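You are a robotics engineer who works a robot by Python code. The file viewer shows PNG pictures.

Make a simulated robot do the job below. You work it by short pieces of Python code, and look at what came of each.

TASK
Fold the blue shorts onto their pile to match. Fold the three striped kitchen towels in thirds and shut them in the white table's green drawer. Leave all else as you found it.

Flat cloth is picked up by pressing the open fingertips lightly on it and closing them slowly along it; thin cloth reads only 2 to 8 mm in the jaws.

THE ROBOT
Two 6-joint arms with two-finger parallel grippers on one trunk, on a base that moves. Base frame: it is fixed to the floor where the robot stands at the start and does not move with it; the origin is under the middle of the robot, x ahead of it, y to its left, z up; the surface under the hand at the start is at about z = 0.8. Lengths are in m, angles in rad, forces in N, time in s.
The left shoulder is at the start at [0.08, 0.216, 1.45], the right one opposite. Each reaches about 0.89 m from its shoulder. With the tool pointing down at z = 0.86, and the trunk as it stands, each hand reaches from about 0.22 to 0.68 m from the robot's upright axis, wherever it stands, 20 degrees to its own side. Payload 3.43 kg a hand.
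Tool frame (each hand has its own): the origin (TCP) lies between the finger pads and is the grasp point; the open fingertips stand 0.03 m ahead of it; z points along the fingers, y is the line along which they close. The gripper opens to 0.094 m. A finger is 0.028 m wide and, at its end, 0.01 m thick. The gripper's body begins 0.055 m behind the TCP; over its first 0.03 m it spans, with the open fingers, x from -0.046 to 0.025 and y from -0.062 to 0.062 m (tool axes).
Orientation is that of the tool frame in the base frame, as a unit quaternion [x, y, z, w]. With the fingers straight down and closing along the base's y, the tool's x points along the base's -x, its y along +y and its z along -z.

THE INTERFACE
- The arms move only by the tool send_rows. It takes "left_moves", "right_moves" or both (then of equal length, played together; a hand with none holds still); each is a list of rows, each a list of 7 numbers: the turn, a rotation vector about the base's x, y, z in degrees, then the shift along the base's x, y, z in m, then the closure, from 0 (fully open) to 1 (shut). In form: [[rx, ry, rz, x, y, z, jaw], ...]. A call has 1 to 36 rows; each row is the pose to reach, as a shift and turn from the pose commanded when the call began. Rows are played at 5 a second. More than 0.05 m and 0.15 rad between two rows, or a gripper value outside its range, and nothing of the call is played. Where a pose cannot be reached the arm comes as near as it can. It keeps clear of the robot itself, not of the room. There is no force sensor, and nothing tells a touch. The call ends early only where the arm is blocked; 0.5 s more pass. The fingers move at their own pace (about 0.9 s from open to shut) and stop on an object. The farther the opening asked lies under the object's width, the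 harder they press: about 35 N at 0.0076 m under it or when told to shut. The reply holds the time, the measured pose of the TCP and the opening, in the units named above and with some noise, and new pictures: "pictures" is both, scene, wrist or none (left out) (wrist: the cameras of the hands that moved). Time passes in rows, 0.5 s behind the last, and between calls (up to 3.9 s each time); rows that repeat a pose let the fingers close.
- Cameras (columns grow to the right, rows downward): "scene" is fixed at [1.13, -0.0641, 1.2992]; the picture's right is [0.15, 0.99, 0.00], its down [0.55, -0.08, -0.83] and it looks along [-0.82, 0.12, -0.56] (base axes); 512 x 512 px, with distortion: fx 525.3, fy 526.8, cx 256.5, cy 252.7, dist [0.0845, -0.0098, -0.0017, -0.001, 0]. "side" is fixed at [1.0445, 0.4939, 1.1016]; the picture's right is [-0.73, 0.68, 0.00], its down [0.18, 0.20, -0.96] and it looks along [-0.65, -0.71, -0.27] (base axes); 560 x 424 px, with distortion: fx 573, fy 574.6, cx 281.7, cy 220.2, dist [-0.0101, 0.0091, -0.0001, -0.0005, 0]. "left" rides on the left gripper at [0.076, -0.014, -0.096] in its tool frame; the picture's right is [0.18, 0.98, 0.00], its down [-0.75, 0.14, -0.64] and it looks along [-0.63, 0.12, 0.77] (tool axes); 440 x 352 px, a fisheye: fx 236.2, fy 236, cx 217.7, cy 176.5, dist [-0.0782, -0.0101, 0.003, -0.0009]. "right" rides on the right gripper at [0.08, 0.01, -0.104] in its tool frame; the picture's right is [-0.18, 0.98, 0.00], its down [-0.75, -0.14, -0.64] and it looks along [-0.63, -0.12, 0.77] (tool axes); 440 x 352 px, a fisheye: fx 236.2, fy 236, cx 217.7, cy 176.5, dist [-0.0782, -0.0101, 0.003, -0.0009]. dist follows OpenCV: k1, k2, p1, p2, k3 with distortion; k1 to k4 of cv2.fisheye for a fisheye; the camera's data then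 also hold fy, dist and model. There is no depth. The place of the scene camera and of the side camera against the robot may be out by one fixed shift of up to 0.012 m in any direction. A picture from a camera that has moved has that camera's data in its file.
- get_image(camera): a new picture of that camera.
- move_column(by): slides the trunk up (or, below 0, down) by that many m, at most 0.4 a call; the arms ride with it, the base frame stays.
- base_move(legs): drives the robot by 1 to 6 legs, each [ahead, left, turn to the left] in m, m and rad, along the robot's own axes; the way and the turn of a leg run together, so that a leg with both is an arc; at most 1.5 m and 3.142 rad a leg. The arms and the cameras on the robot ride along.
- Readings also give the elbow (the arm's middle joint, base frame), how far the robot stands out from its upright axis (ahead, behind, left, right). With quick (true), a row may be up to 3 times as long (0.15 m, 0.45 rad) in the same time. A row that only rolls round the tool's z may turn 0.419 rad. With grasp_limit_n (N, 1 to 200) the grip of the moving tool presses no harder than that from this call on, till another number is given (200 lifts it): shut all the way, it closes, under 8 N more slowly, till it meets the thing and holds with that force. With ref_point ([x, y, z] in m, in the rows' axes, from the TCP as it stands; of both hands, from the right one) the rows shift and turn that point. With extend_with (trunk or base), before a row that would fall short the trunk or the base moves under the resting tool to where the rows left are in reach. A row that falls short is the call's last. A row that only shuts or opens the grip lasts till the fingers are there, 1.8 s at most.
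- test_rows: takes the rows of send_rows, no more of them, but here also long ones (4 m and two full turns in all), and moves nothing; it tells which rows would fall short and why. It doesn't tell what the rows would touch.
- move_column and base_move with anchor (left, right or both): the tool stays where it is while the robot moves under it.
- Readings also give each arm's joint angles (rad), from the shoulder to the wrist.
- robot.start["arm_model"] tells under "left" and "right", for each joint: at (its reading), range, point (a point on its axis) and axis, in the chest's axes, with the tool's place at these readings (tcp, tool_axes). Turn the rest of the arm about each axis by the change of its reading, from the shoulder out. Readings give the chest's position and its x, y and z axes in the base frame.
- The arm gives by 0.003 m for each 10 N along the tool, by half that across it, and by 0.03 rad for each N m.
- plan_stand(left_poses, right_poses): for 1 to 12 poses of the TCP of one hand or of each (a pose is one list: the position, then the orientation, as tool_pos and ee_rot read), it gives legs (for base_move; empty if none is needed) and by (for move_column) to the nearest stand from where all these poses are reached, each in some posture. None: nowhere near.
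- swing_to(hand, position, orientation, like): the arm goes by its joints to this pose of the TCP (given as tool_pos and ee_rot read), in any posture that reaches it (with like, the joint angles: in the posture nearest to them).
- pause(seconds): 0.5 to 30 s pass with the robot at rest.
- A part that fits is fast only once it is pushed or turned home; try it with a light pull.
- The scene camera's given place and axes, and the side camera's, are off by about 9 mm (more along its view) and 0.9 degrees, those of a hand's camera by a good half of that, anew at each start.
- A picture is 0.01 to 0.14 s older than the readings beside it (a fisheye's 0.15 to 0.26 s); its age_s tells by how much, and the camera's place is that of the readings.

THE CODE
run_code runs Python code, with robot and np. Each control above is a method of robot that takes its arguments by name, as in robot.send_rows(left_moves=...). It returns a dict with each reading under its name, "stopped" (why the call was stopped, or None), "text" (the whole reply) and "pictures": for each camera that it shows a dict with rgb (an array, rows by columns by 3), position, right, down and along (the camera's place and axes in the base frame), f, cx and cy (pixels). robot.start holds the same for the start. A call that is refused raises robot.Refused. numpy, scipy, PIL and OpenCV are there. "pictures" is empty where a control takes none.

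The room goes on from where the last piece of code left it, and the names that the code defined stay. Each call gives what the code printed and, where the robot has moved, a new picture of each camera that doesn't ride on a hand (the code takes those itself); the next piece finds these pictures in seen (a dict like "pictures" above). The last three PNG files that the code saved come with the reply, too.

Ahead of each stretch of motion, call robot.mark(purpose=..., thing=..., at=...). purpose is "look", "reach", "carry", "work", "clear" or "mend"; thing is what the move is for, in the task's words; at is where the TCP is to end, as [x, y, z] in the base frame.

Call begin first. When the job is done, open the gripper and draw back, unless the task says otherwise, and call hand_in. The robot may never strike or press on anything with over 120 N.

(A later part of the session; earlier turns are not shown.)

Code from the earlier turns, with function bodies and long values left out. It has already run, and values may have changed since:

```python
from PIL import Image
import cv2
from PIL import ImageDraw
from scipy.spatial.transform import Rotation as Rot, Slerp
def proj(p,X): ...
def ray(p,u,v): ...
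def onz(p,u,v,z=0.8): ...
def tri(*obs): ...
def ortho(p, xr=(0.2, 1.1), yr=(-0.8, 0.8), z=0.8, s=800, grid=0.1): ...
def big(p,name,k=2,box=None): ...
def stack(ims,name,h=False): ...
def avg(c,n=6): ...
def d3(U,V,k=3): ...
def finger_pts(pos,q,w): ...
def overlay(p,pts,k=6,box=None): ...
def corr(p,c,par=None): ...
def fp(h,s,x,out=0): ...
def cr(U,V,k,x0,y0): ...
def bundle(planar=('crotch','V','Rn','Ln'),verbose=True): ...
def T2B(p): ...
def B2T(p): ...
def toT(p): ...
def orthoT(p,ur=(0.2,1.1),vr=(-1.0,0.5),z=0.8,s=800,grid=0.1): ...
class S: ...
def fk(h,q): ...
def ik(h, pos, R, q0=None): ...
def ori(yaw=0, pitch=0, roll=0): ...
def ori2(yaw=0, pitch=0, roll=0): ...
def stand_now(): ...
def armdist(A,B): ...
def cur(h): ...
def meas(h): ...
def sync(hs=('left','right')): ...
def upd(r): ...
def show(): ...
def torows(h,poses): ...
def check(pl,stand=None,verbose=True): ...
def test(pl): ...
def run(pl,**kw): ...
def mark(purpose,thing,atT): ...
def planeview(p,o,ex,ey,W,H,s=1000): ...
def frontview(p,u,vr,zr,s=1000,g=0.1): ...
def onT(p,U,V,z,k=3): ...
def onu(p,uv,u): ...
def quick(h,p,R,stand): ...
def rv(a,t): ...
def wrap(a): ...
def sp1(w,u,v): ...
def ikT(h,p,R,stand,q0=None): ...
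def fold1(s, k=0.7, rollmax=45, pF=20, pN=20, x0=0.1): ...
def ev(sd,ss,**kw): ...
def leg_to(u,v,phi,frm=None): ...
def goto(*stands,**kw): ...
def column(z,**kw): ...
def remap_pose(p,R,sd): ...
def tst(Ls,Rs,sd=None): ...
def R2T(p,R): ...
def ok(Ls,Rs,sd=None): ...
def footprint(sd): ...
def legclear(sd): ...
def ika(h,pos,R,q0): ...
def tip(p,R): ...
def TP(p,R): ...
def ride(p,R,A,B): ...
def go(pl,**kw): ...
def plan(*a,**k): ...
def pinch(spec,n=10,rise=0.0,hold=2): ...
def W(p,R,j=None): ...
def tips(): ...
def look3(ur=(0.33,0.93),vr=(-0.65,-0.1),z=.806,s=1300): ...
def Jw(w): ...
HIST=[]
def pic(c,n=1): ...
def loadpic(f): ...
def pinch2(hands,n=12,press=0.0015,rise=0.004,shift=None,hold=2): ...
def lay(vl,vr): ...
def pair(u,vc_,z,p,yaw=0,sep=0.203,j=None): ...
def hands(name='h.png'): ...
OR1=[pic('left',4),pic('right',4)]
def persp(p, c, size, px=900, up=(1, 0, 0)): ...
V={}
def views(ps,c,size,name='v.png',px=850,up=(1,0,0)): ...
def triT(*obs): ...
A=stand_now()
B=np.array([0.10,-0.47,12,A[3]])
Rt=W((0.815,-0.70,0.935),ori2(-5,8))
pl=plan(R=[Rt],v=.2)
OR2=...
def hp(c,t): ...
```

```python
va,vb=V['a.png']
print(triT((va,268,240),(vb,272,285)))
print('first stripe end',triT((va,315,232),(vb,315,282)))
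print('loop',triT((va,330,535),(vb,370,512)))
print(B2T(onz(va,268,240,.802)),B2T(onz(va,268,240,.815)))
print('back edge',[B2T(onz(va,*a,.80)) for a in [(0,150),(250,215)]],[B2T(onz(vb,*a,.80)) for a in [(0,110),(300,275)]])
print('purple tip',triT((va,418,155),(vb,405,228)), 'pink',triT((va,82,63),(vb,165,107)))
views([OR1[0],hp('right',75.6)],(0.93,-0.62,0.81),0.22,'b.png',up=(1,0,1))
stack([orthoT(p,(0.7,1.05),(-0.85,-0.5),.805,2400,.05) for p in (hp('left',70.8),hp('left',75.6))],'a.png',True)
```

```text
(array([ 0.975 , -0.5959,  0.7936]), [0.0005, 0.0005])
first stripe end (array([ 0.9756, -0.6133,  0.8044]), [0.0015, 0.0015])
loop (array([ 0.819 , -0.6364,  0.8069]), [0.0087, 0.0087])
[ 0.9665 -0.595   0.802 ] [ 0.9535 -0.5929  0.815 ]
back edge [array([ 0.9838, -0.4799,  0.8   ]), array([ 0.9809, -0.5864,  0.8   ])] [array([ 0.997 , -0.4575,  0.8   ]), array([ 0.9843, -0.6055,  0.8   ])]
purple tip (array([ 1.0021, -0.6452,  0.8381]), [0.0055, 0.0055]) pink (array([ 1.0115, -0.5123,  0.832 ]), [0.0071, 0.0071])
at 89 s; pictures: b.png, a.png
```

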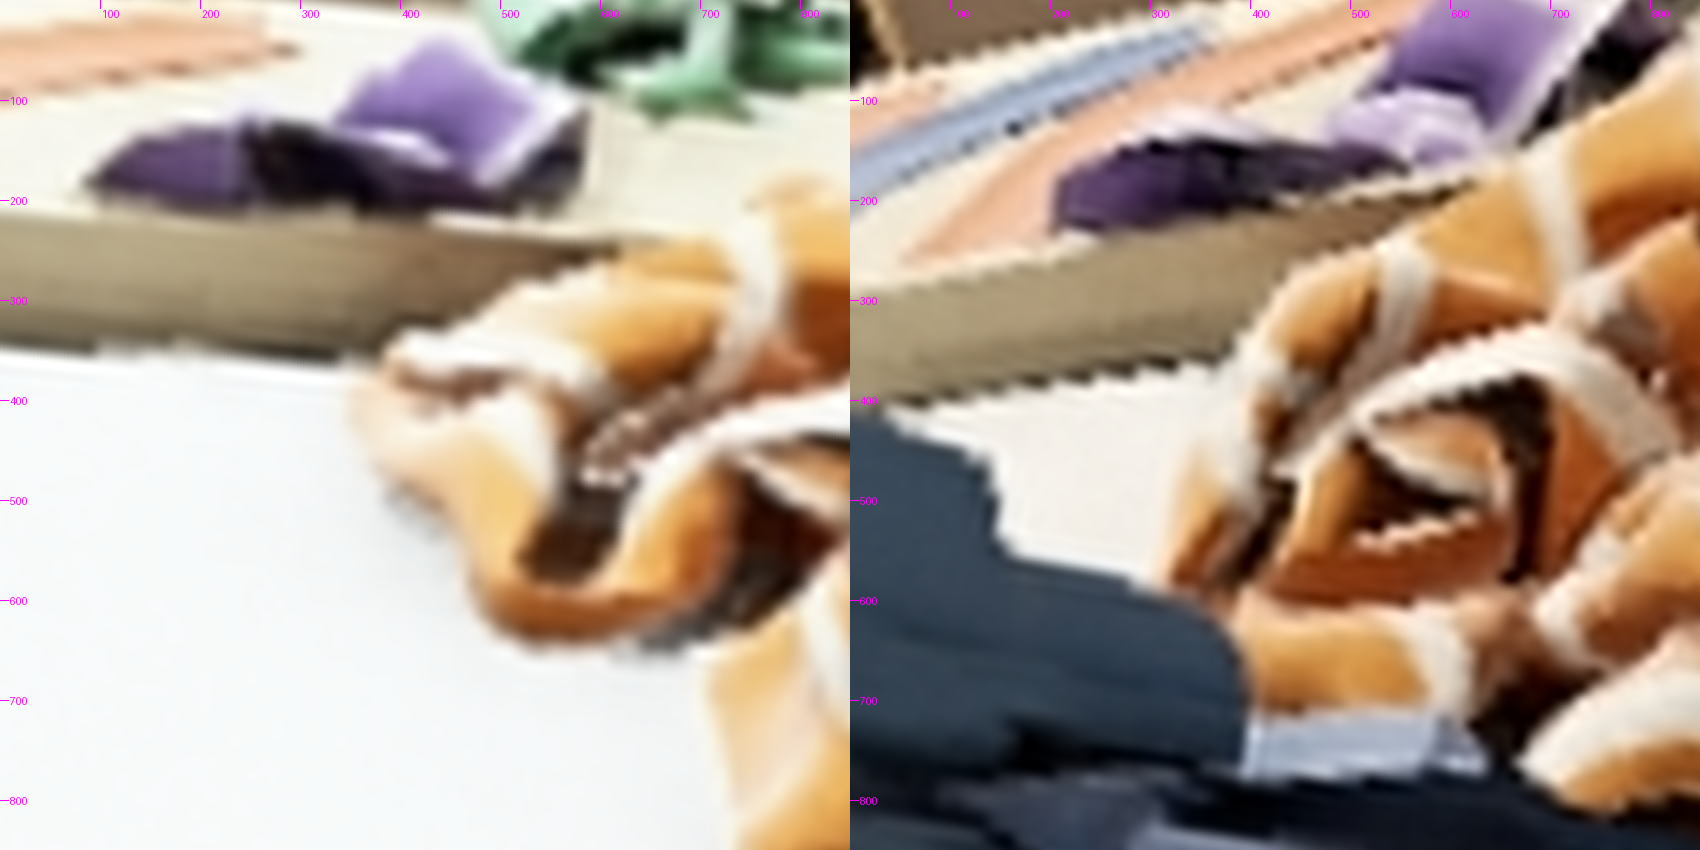

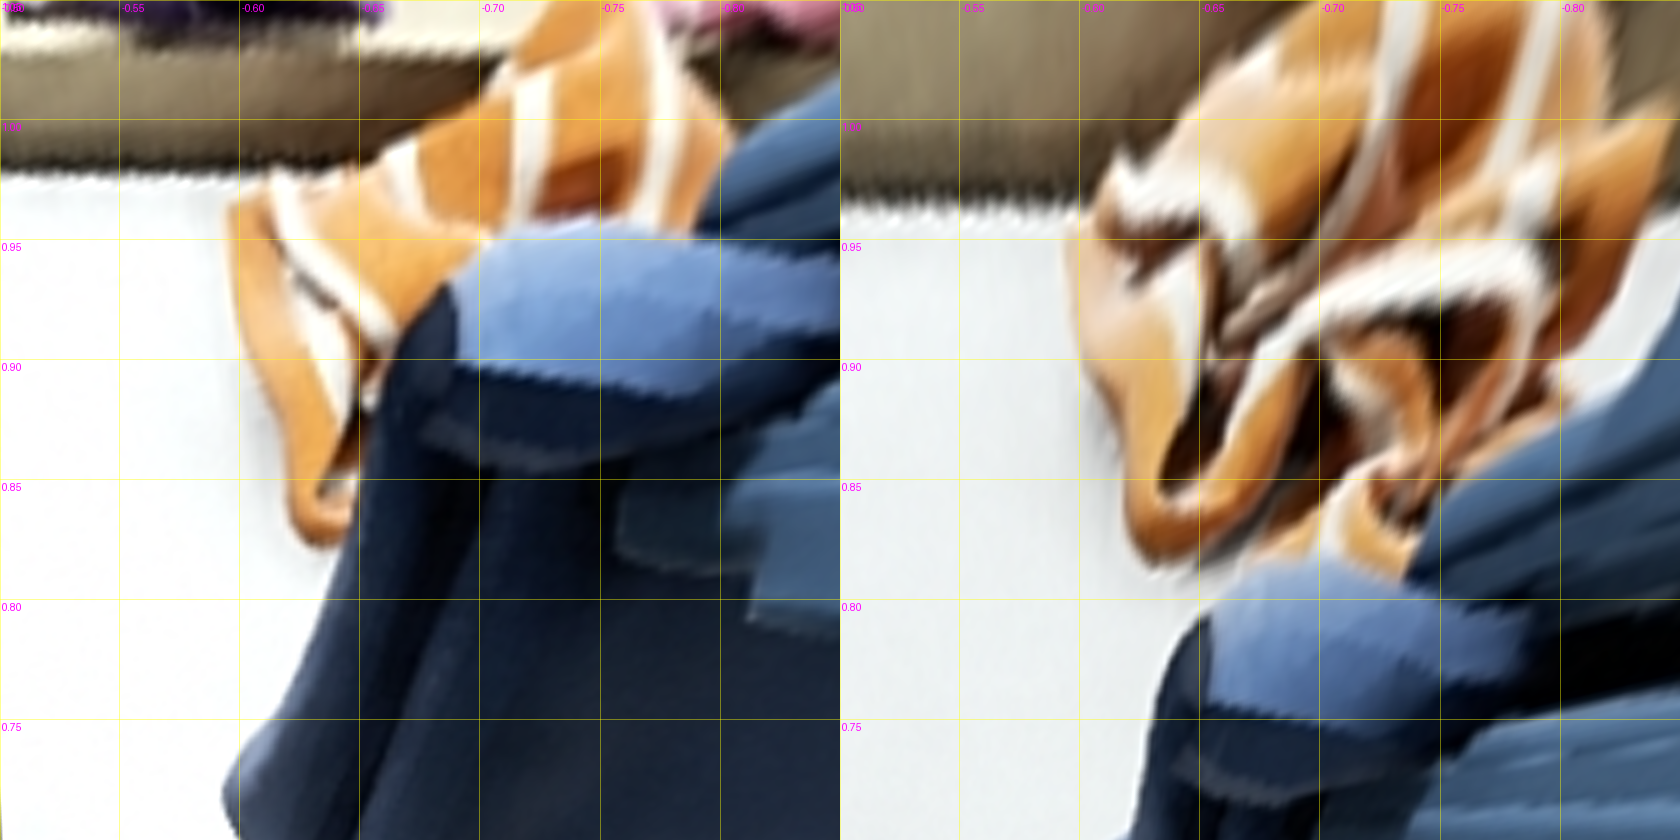

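```python
va,vb=views([hp('right',75.6),OR2],(0.80,-0.78,0.82),0.25,'b.png')
print(triT((va,625,452),(vb,578,555)), triT((va,600,345),(vb,575,413)))
c=triT((va,625,452),(vb,578,555))[0]
views([hp('right',70.8),hp('right',75.6),OR1[1],OR2],c+[0.015,0.01,0],0.13,'b.png',px=480,up=(1,0,1))
```

```text
(array([ 0.7664, -0.8357,  0.8112]), [0.0004, 0.0004]) (array([ 0.8122, -0.8348,  0.8164]), [0.0003, 0.0003])
at 89 s; pictures: b.png
```

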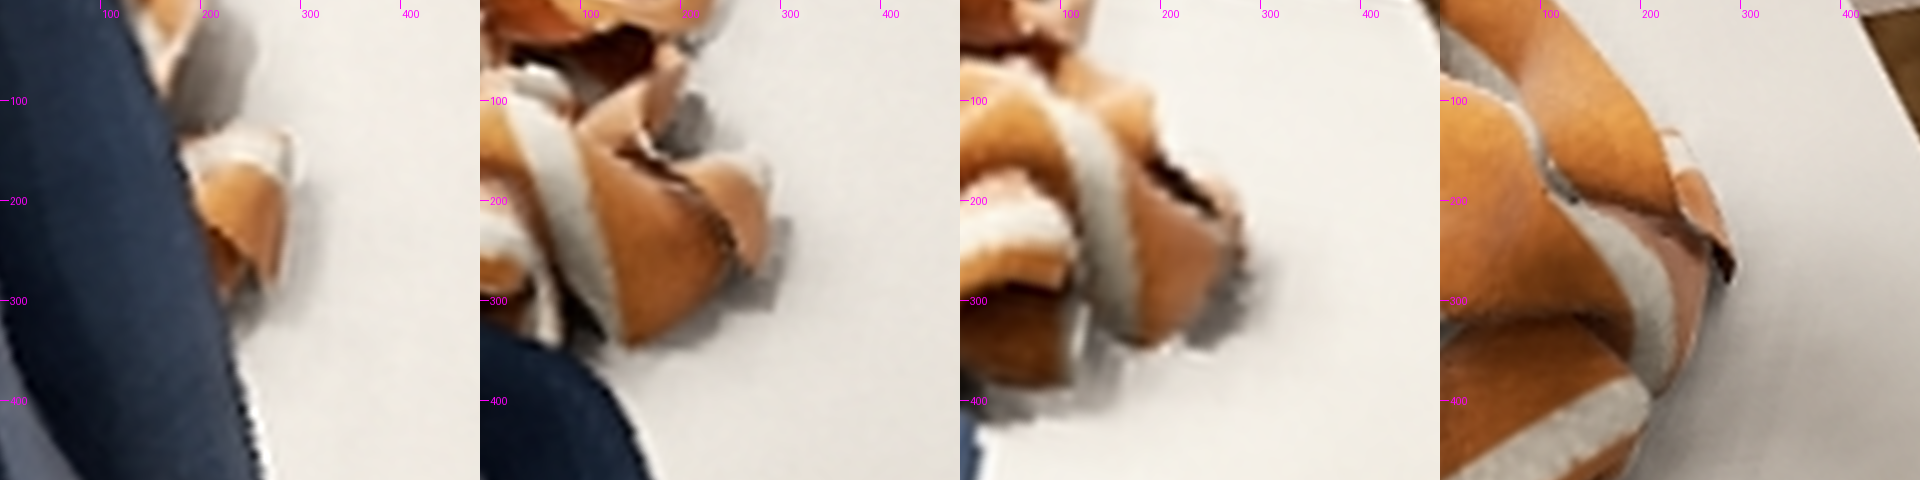

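```python
Rt=W((0.785,-0.835,0.885),ori2(5,4),Jw(.05))
pl=plan(R=[W((0.80,-0.79,0.925),ori2(2,6),0.25),Rt],v=.15); check(pl)
mark('reach','orange striped kitchen towel',(0.785,-0.835,0.833))
if go(pl):
    OR3=pic('right',4); big(OR3,'r.png',3); views([OR2,OR3],(0.79,-0.82,0.815),0.16,'v.png')
```

```text
rows 8 ik err [0. 0.] at [0 0] arm dist 0.431 at 0 elbow z 1.003 dq 0.08 
  end q {'left': array([-0.21,  0.21,  0.  ,  2.17, -0.1 , -1.9 , -0.12]), 'right': array([ 0.52,  0.68,  0.  ,  1.1 ,  0.03, -1.71, -0.4 ])}
every row is in reach
t 91.6 stopped None stand [ 0.101  -0.464  11.7751  1.3498]
left T [ 0.5851 -0.2175  1.0272] err [-0.0005 -0.0012  0.0005] rot err 0.1 w 0.0935 q [-0.21  0.21  0.    2.17 -0.11 -1.91 -0.12]
right T [ 0.7828 -0.8362  0.9153] err [-0.0001 -0.001   0.0004] rot err 0.5 w 0.0505 q [ 0.52  0.67  0.    1.11  0.03 -1.72 -0.39]
at 92 s; pictures: scene, side, r.png, v.png
```

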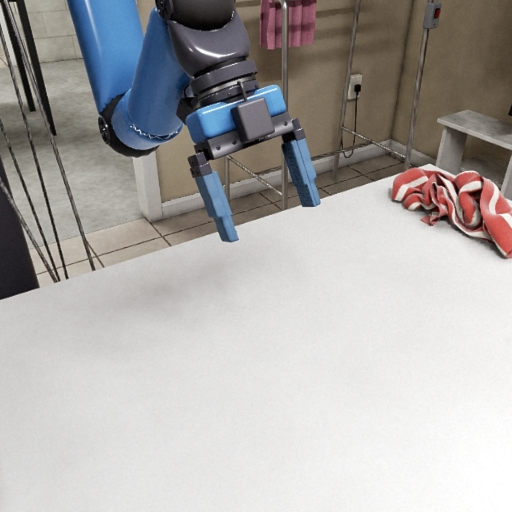

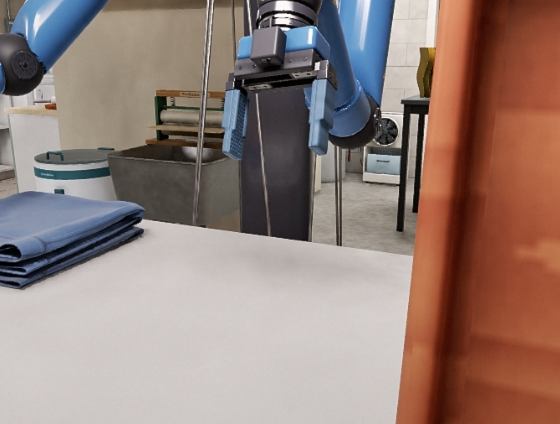

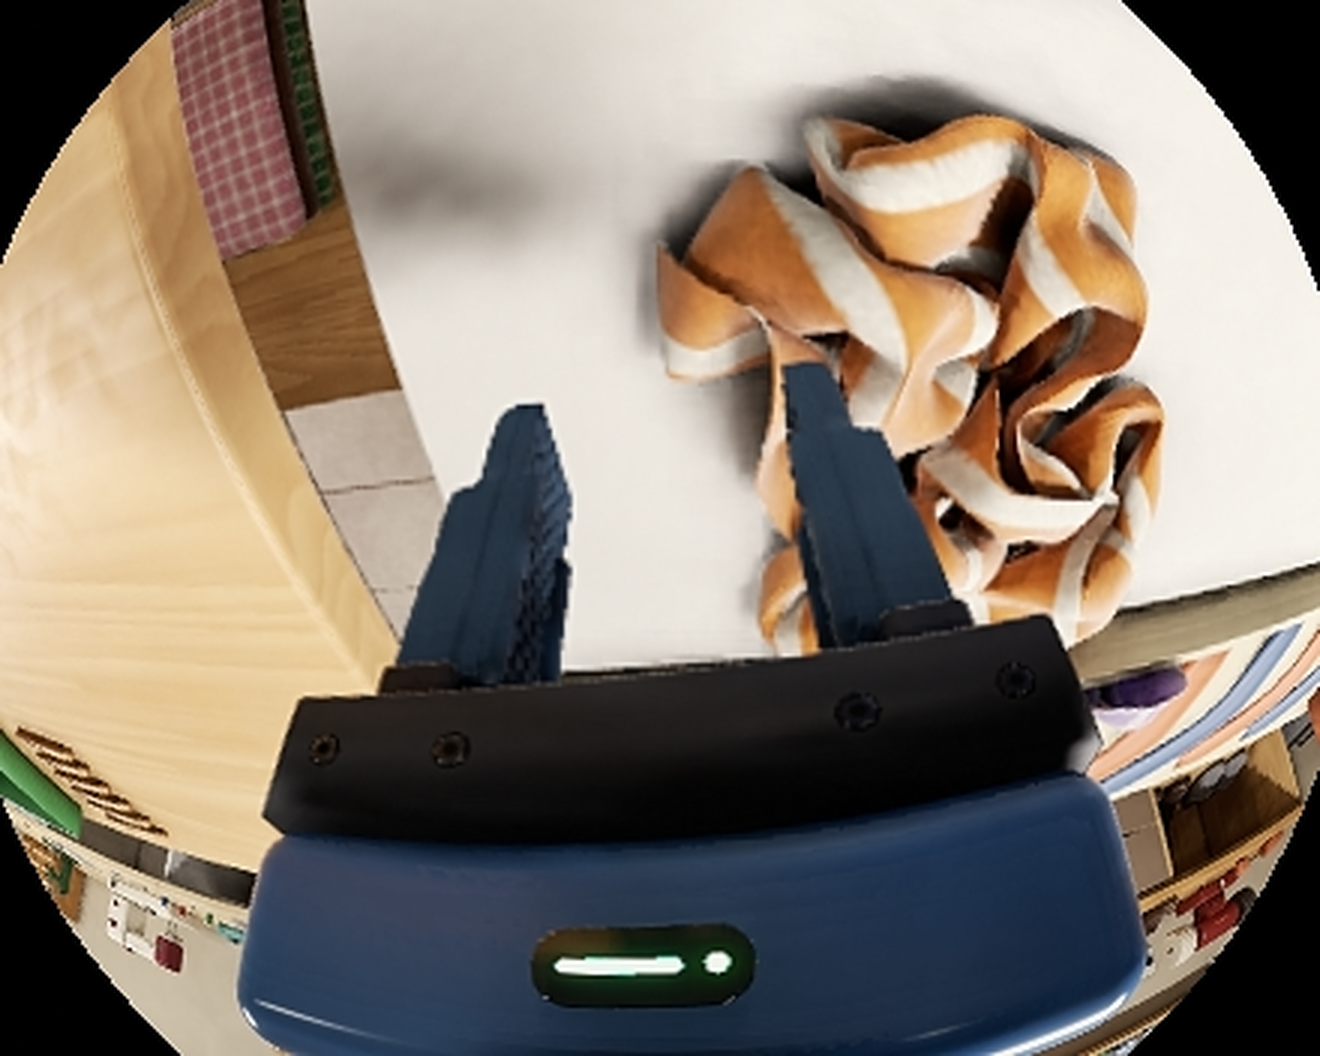

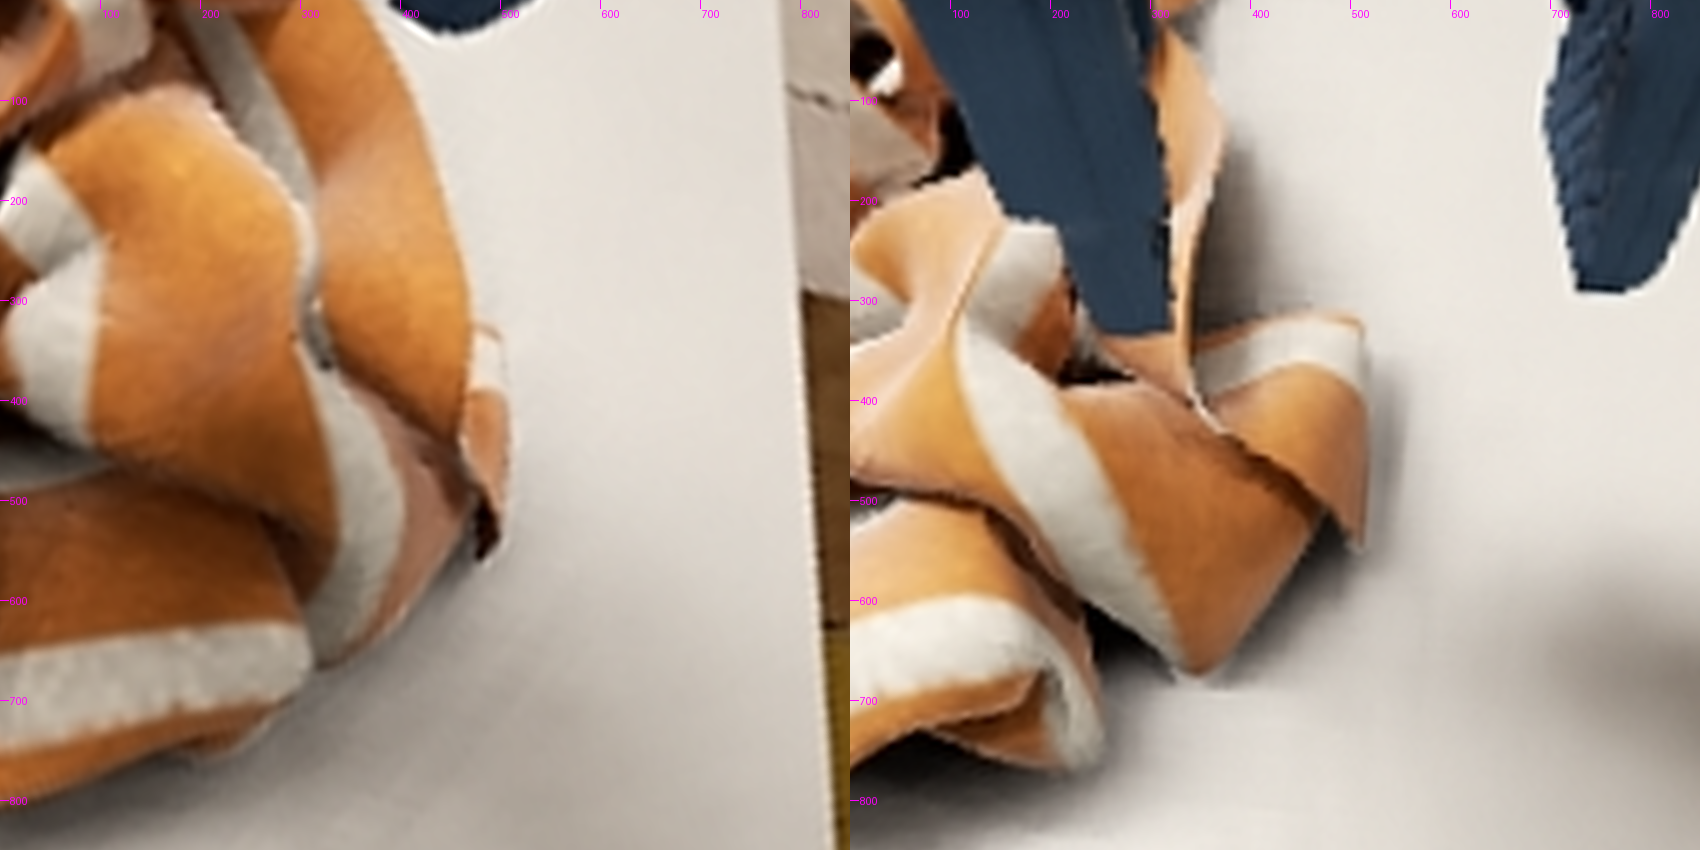

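```python
Rg=ori2(0,2)
pl=plan(R=[W((0.79,-0.832,0.84),Rg,Jw(.03)),W((0.79,-0.832,0.8035),Rg)],v=[.1,.06],smooth=.12)
if go(pl):
    mark('carry','orange striped kitchen towel',(0.7,-0.35,1.25))
    go(pinch2(['right'],n=5,press=0,rise=0.004))
    go(plan(R=[W((0.795,-0.82,0.90),ori2(0,8)),W((0.81,-0.78,1.0),ori2(0,20))],v=.15))
    hands()
```

```text
every row is in reach
t 93.5 stopped None stand [ 0.101  -0.464  11.7751  1.3498]
left T [ 0.5851 -0.2174  1.0273] err [-0.0006 -0.0012  0.0006] rot err 0.1 w 0.0935 q [-0.21  0.21  0.    2.17 -0.11 -1.91 -0.12]
right T [ 0.789  -0.8328  0.8344] err [ 0.     -0.0008  0.0009] rot err 0.3 w 0.03 q [ 0.51  0.74  0.    0.73  0.01 -1.44 -0.31]
every row is in reach
t 96.1 stopped None stand [ 0.101  -0.464  11.7751  1.3498]
left T [ 0.5851 -0.2175  1.0272] err [-0.0005 -0.0012  0.0005] rot err 0.1 w 0.0935 q [-0.21  0.21  0.    2.17 -0.11 -1.91 -0.12]
right T [ 0.7894 -0.8333  0.8375] err [ 0.0005 -0.0013  0.    ] rot err 0.4 w 0.0019 q [ 0.51  0.74  0.    0.74  0.02 -1.45 -0.31]
every row is in reach
t 98.6 stopped None stand [ 0.101  -0.464  11.7751  1.3498]
left T [ 0.5851 -0.2174  1.0272] err [-0.0006 -0.0012  0.0005] rot err 0.1 w 0.0935 q [-0.21  0.21  0.    2.17 -0.11 -1.91 -0.12]
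right T [ 0.7998 -0.781   1.0288] err [ 0.     -0.001   0.0006] rot err 0.1 w 0.0019 q [ 0.44  0.6   0.    1.57  0.08 -1.83 -0.2 ]
at 99 s; pictures: scene, side, h.png
```

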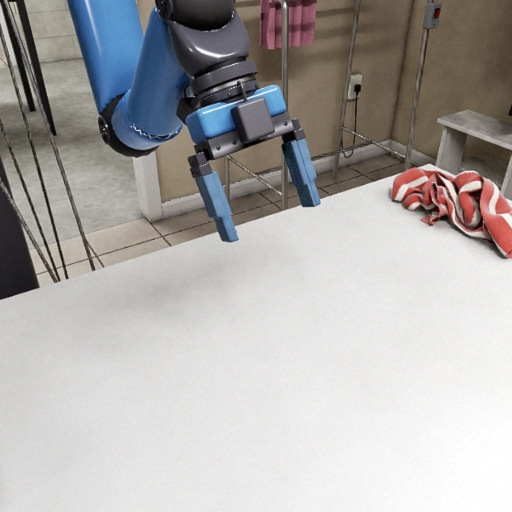

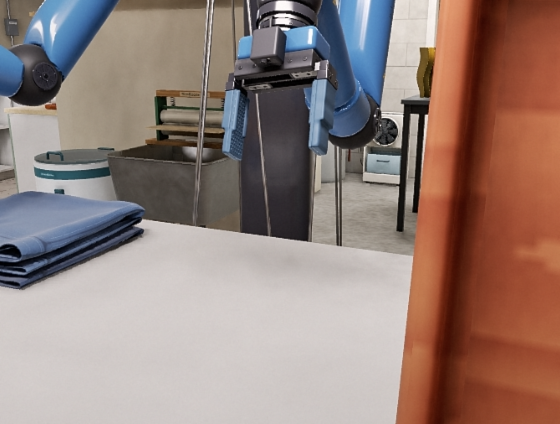

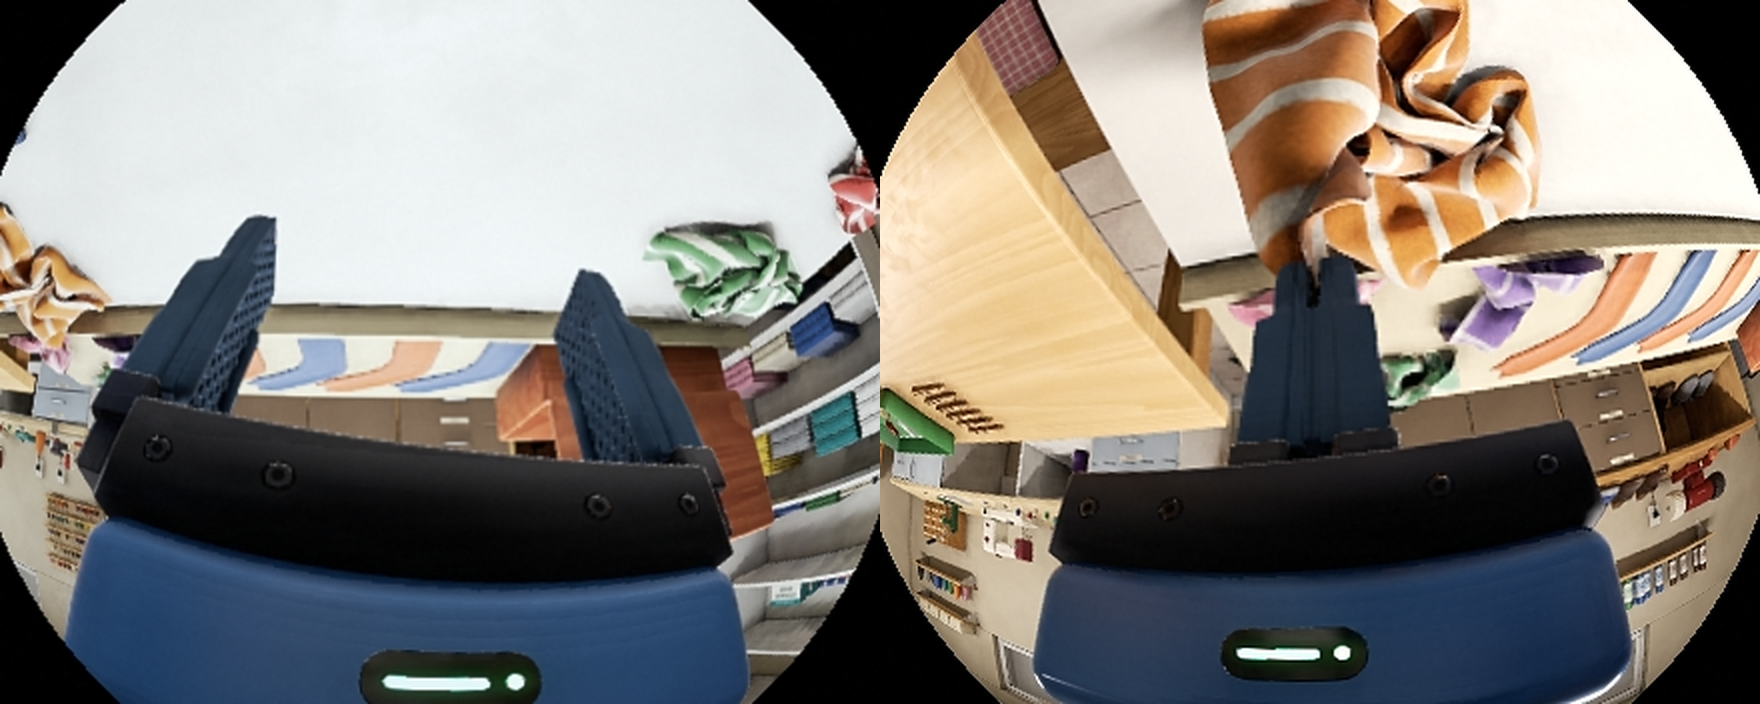

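```python
Rs=[W((0.83,-0.72,1.15),ori2(2,42)),W((0.835,-0.63,1.32),ori2(8,62)),W((0.82,-0.50,1.39),ori2(15,70)),W((0.80,-0.42,1.39),ori2(20,70))]
pl=plan(R=Rs,v=.2); check(pl)
if go(pl):
    goto((-0.04,-0.25,0)); tips()
    hands(); big(pic('scene'),'sc.png',2); big(pic('side'),'s.png',2)
```

```text
rows 17 ik err [0. 0.] at [0 0] arm dist 0.291 at 16 elbow z 1.003 dq 0.09 
  end q {'left': array([-0.21,  0.21,  0.  ,  2.17, -0.1 , -1.9 , -0.12]), 'right': array([-0.21,  0.93,  0.  ,  2.04, -0.06, -1.75,  0.01])}
every row is in reach
t 102.6 stopped None stand [ 0.101  -0.464  11.7751  1.3498]
left T [ 0.5853 -0.2174  1.0272] err [-0.0004 -0.0011  0.0005] rot err 0.1 w 0.0935 q [-0.21  0.21  0.    2.17 -0.11 -1.91 -0.12]
right T [ 0.7737 -0.4305  1.4006] err [ 0.0002 -0.0008  0.0003] rot err 0.2 w 0.0019 q [-0.21  0.93  0.    2.04 -0.07 -1.75  0.01]
[[-0.11853560268218755, 0.22770838963691464, -0.2055145876354208]] None
t 105.6 stopped None stand [-0.039  -0.2504  0.0868  1.3498]
left T [ 0.4845 -0.1088  1.0273] err [0. 0. 0.] rot err 0.0 w 0.0935 q [-0.21  0.21  0.    2.17 -0.11 -1.91 -0.12]
right T [ 0.6245 -0.3562  1.401 ] err [0. 0. 0.] rot err 0.0 w 0.0019 q [-0.21  0.93  0.    2.04 -0.06 -1.75  0.01]
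left tip [ 0.4985 -0.1088  1.0008] z [ 0.4664  0.0002 -0.8846] y [0.2338 0.9644 0.1235]
right tip [ 0.6524 -0.3522  1.3908] z [ 0.9308  0.1304 -0.3414] y [-0.139   0.9903 -0.0008]
at 109 s; pictures: scene, side, h.png, sc.png, s.png
```

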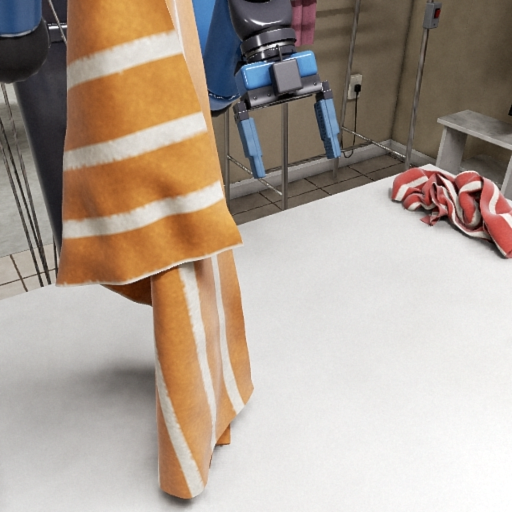

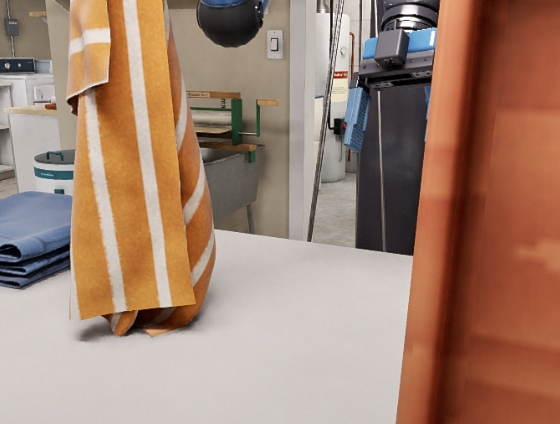

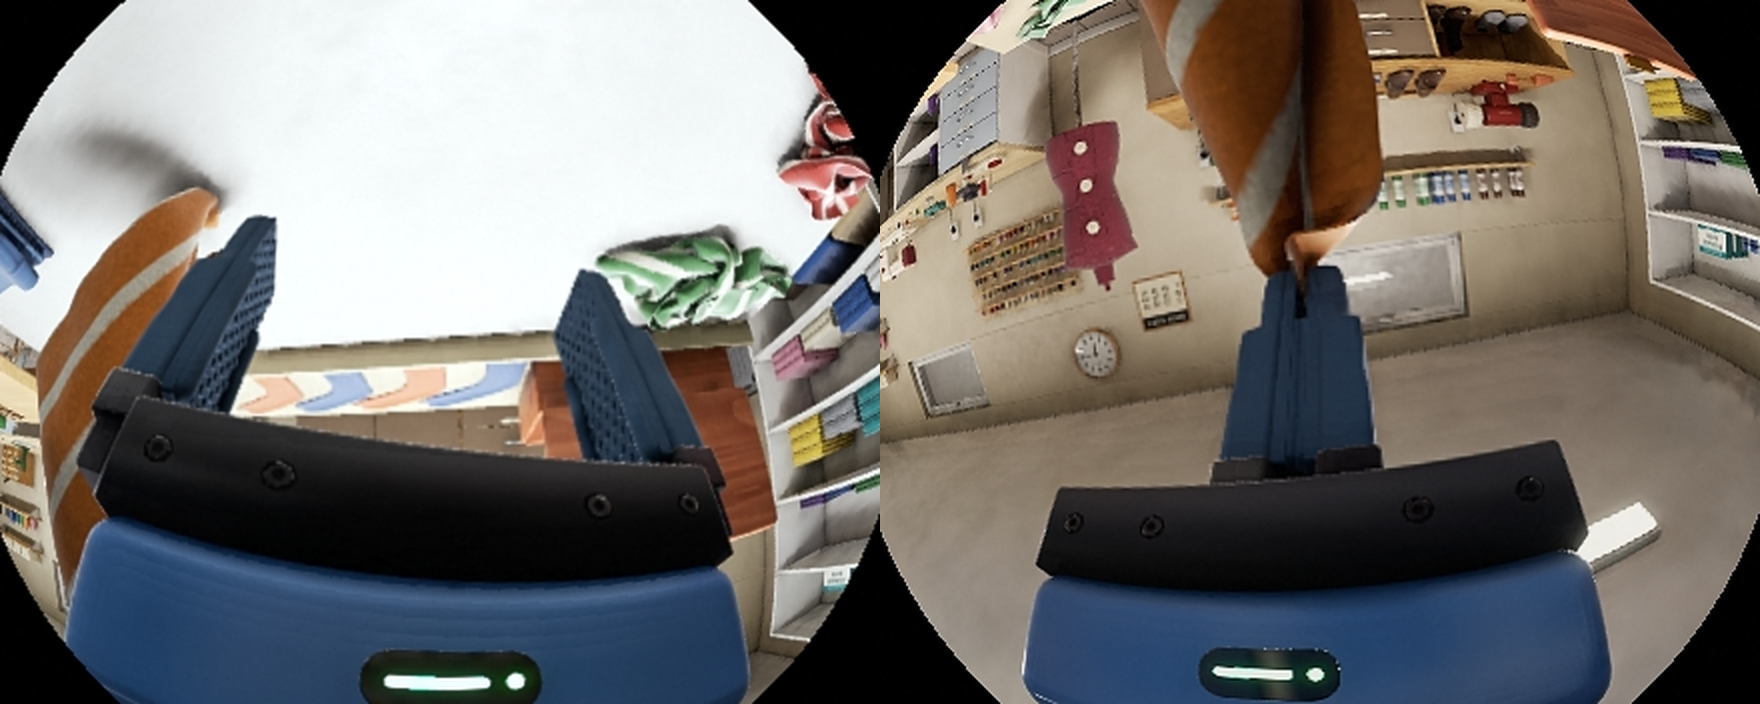

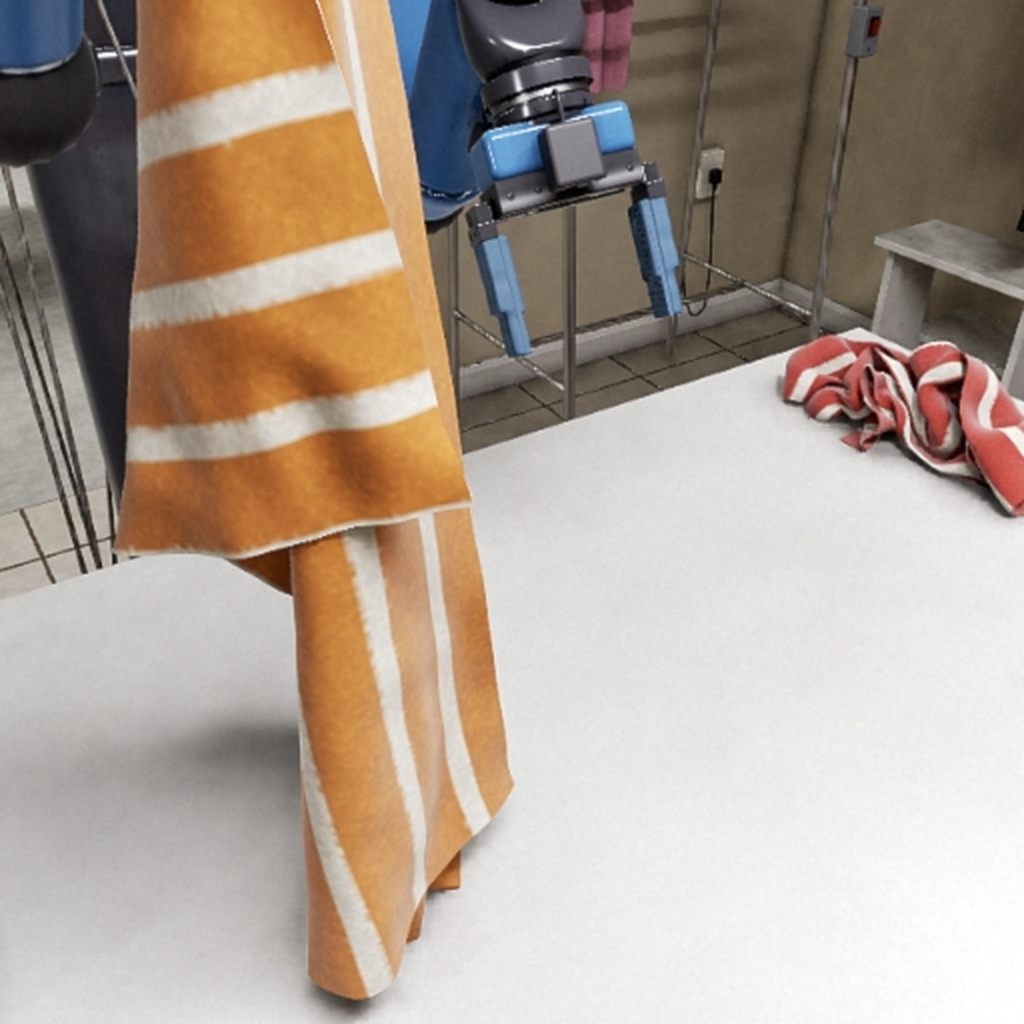

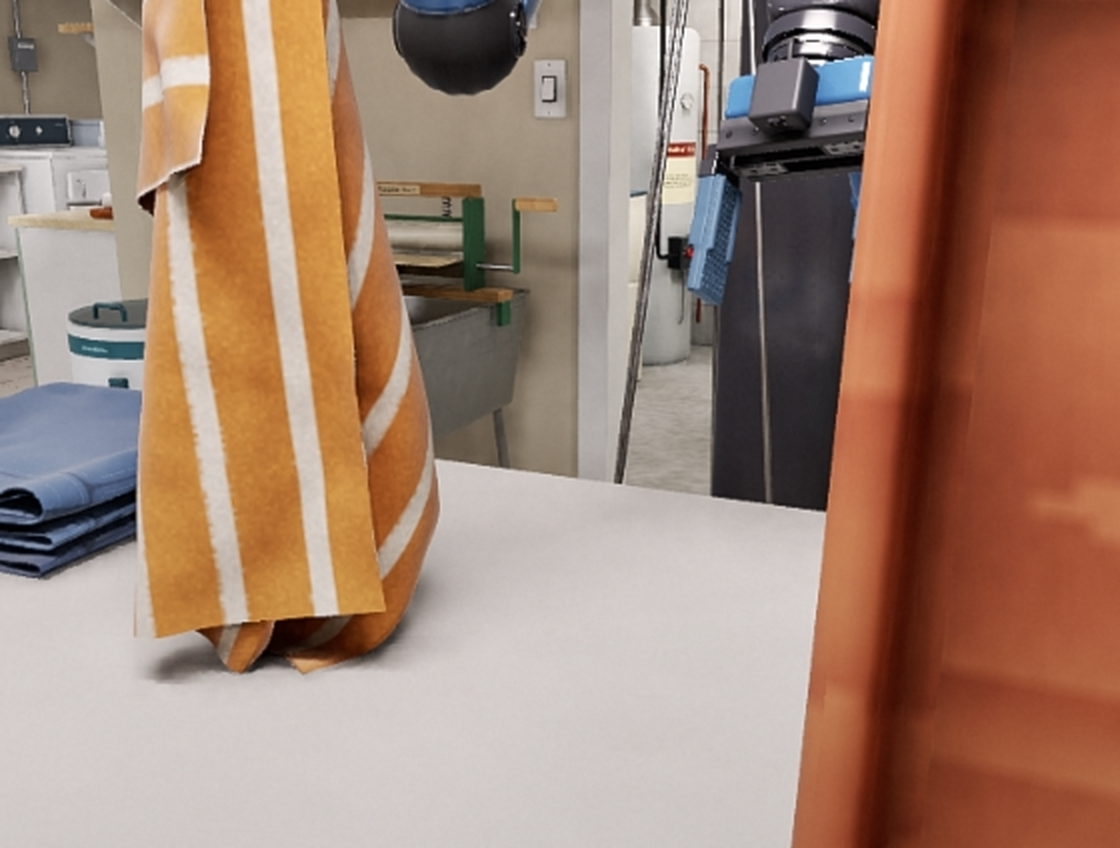

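```python
sc=pic('scene',2); sd_=pic('side',2); pr=pic('right',2)
print('short corner',triT((sc,*d3(470,503,2)),(sd_,*d3(200,163,2))))
print('other end of flap',triT((sc,*d3(117,552,2)),(sd_,*d3(137,197,2))))
print('long corner',triT((sc,*d3(513,785,2)),(sd_,*d3(385,610,2))))
print('stripe1 at edge',triT((sc,*d3(434,388,2)),(sd_,*d3(209,70,2))))
print('bottom',triT((sc,*d3(459,888,2)),(sd_,*d3(303,673,2))))
big(pr,'r.png',6,(140,0,300,170))
stack([Image.fromarray(sc['rgb']).crop((30,0,280,320)).resize((750,960),Image.LANCZOS),Image.fromarray(sd_['rgb']).crop((40,0,200,160)).resize((960,960),Image.LANCZOS)],'a.png',True)
```

```text
short corner (array([ 0.7274, -0.3341,  1.0797]), [0.0001, 0.0001])
other end of flap (array([ 0.6532, -0.4463,  1.0557]), [0.0011, 0.0011])
long corner (array([ 0.6717, -0.2806,  0.8406]), [0.0004, 0.0004])
stripe1 at edge (array([ 0.7112, -0.3383,  1.1213]), [0.0003, 0.0003])
bottom (array([ 0.6882, -0.3254,  0.8016]), [0.0003, 0.0003])
at 110 s; pictures: r.png, a.png
```

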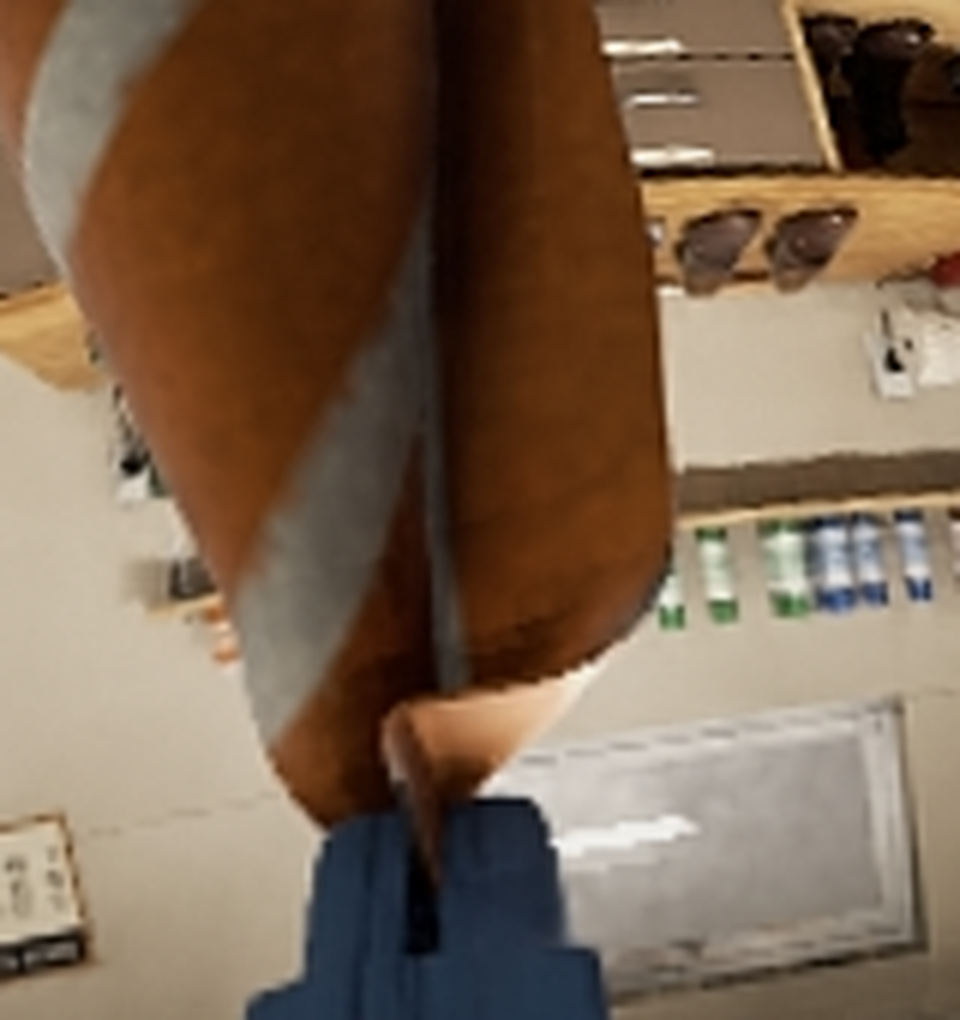

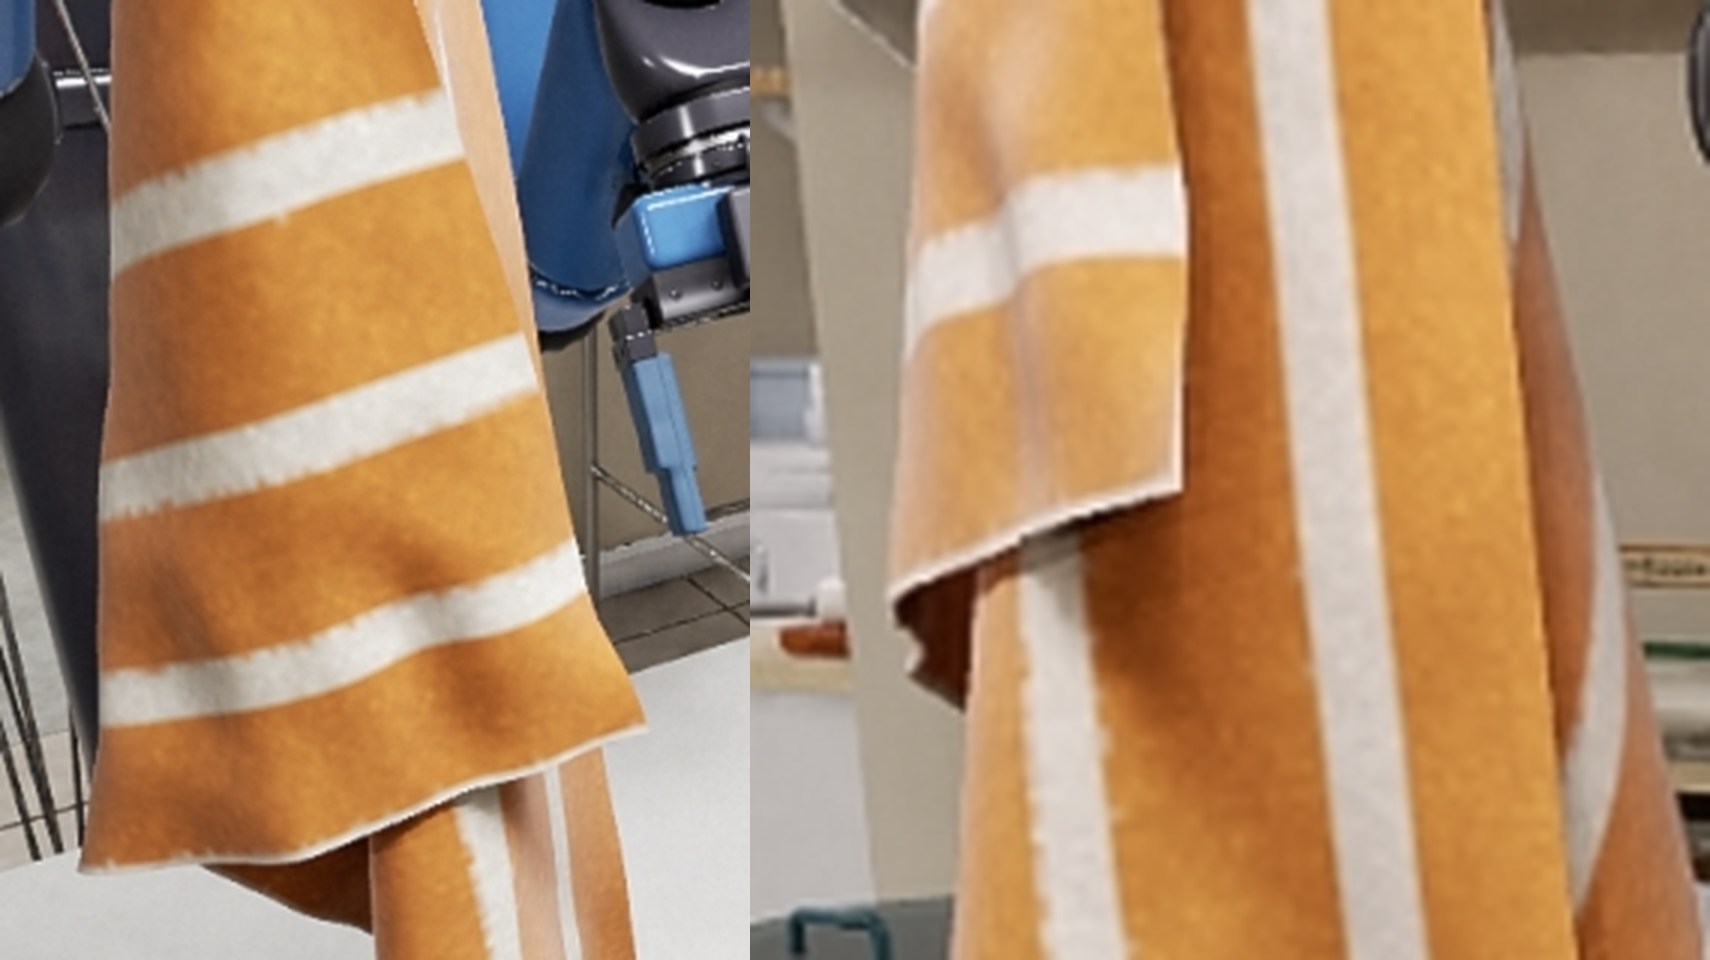

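```python
show()
def frame(z,x):
    z=np.array(z,float); z/=np.linalg.norm(z); x=np.array(x,float); x-=z*(x@z); x/=np.linalg.norm(x); return Rot.from_matrix(np.stack([x,np.cross(z,x),z],1))
RLg=frame((0.35,-0.93,-0.1),(0,0,-1))
RLm=Slerp([0,1],Rot.concatenate([cur('left')[1],RLg]))(0.5)
Ls=[W((0.54,-0.085,1.07),RLm,Jw(.07)),W((0.585,-0.125,1.135),RLg,Jw(.045))]
Rs=[W((0.62,-0.335,1.425),ori2(25,70)),W((0.575,-0.31,1.43),ori2(43,70))]
pl=plan(L=Ls,R=Rs,v=.12,w=.6); check(pl)
mark('reach','orange striped kitchen towel',(0.62,-0.25,1.13))
def fixed(name='f.png'):
    stack([Image.fromarray(pic('scene')['rgb']).resize((1024,1024),Image.LANCZOS),Image.fromarray(pic('side')['rgb']).crop((0,0,420,424)).resize((840,848),Image.LANCZOS)],name,True)
if go(pl): tips(); big(pic('left'),'l.png',3)
```

```text
t 105.6 stopped None stand [-0.039  -0.2504  0.0868  1.3498]
left T [ 0.4845 -0.1088  1.0273] err [0. 0. 0.] rot err 0.0 w 0.0935 q [-0.21  0.21  0.    2.17 -0.11 -1.91 -0.12]
right T [ 0.6245 -0.3562  1.401 ] err [0. 0. 0.] rot err 0.0 w 0.0019 q [-0.21  0.93  0.    2.04 -0.06 -1.75  0.01]
rows 15 ik err [0. 0.] at [0 0] arm dist 0.296 at 0 elbow z 1.001 dq 0.15 
  end q {'left': array([ 0.27,  0.43,  0.  ,  1.65,  1.44, -1.54, -1.06]), 'right': array([-0.01,  1.03,  0.  ,  2.1 ,  0.73, -1.9 , -0.01])}
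every row is in reach
t 113.0 stopped None stand [-0.039  -0.2505  0.0868  1.3498]
left T [ 0.575  -0.098   1.1378] err [ 0.0005 -0.0009 -0.0002] rot err 0.3 w 0.0445 q [ 0.27  0.43  0.    1.66  1.44 -1.54 -1.05]
right T [ 0.5554 -0.3301  1.4397] err [ 0.001  -0.0009 -0.0006] rot err 0.2 w 0.0019 q [-0.02  1.03  0.    2.09  0.73 -1.9  -0.02]
left tip [ 0.5857 -0.1259  1.1349] z [ 0.3551 -0.9297 -0.0981] y [ 0.9341  0.3569 -0.0003]
right tip [ 0.576  -0.3109  1.4294] z [ 0.6875  0.6396 -0.3437] y [-0.6819  0.7315 -0.0027]
at 114 s; pictures: scene, side, l.png
```

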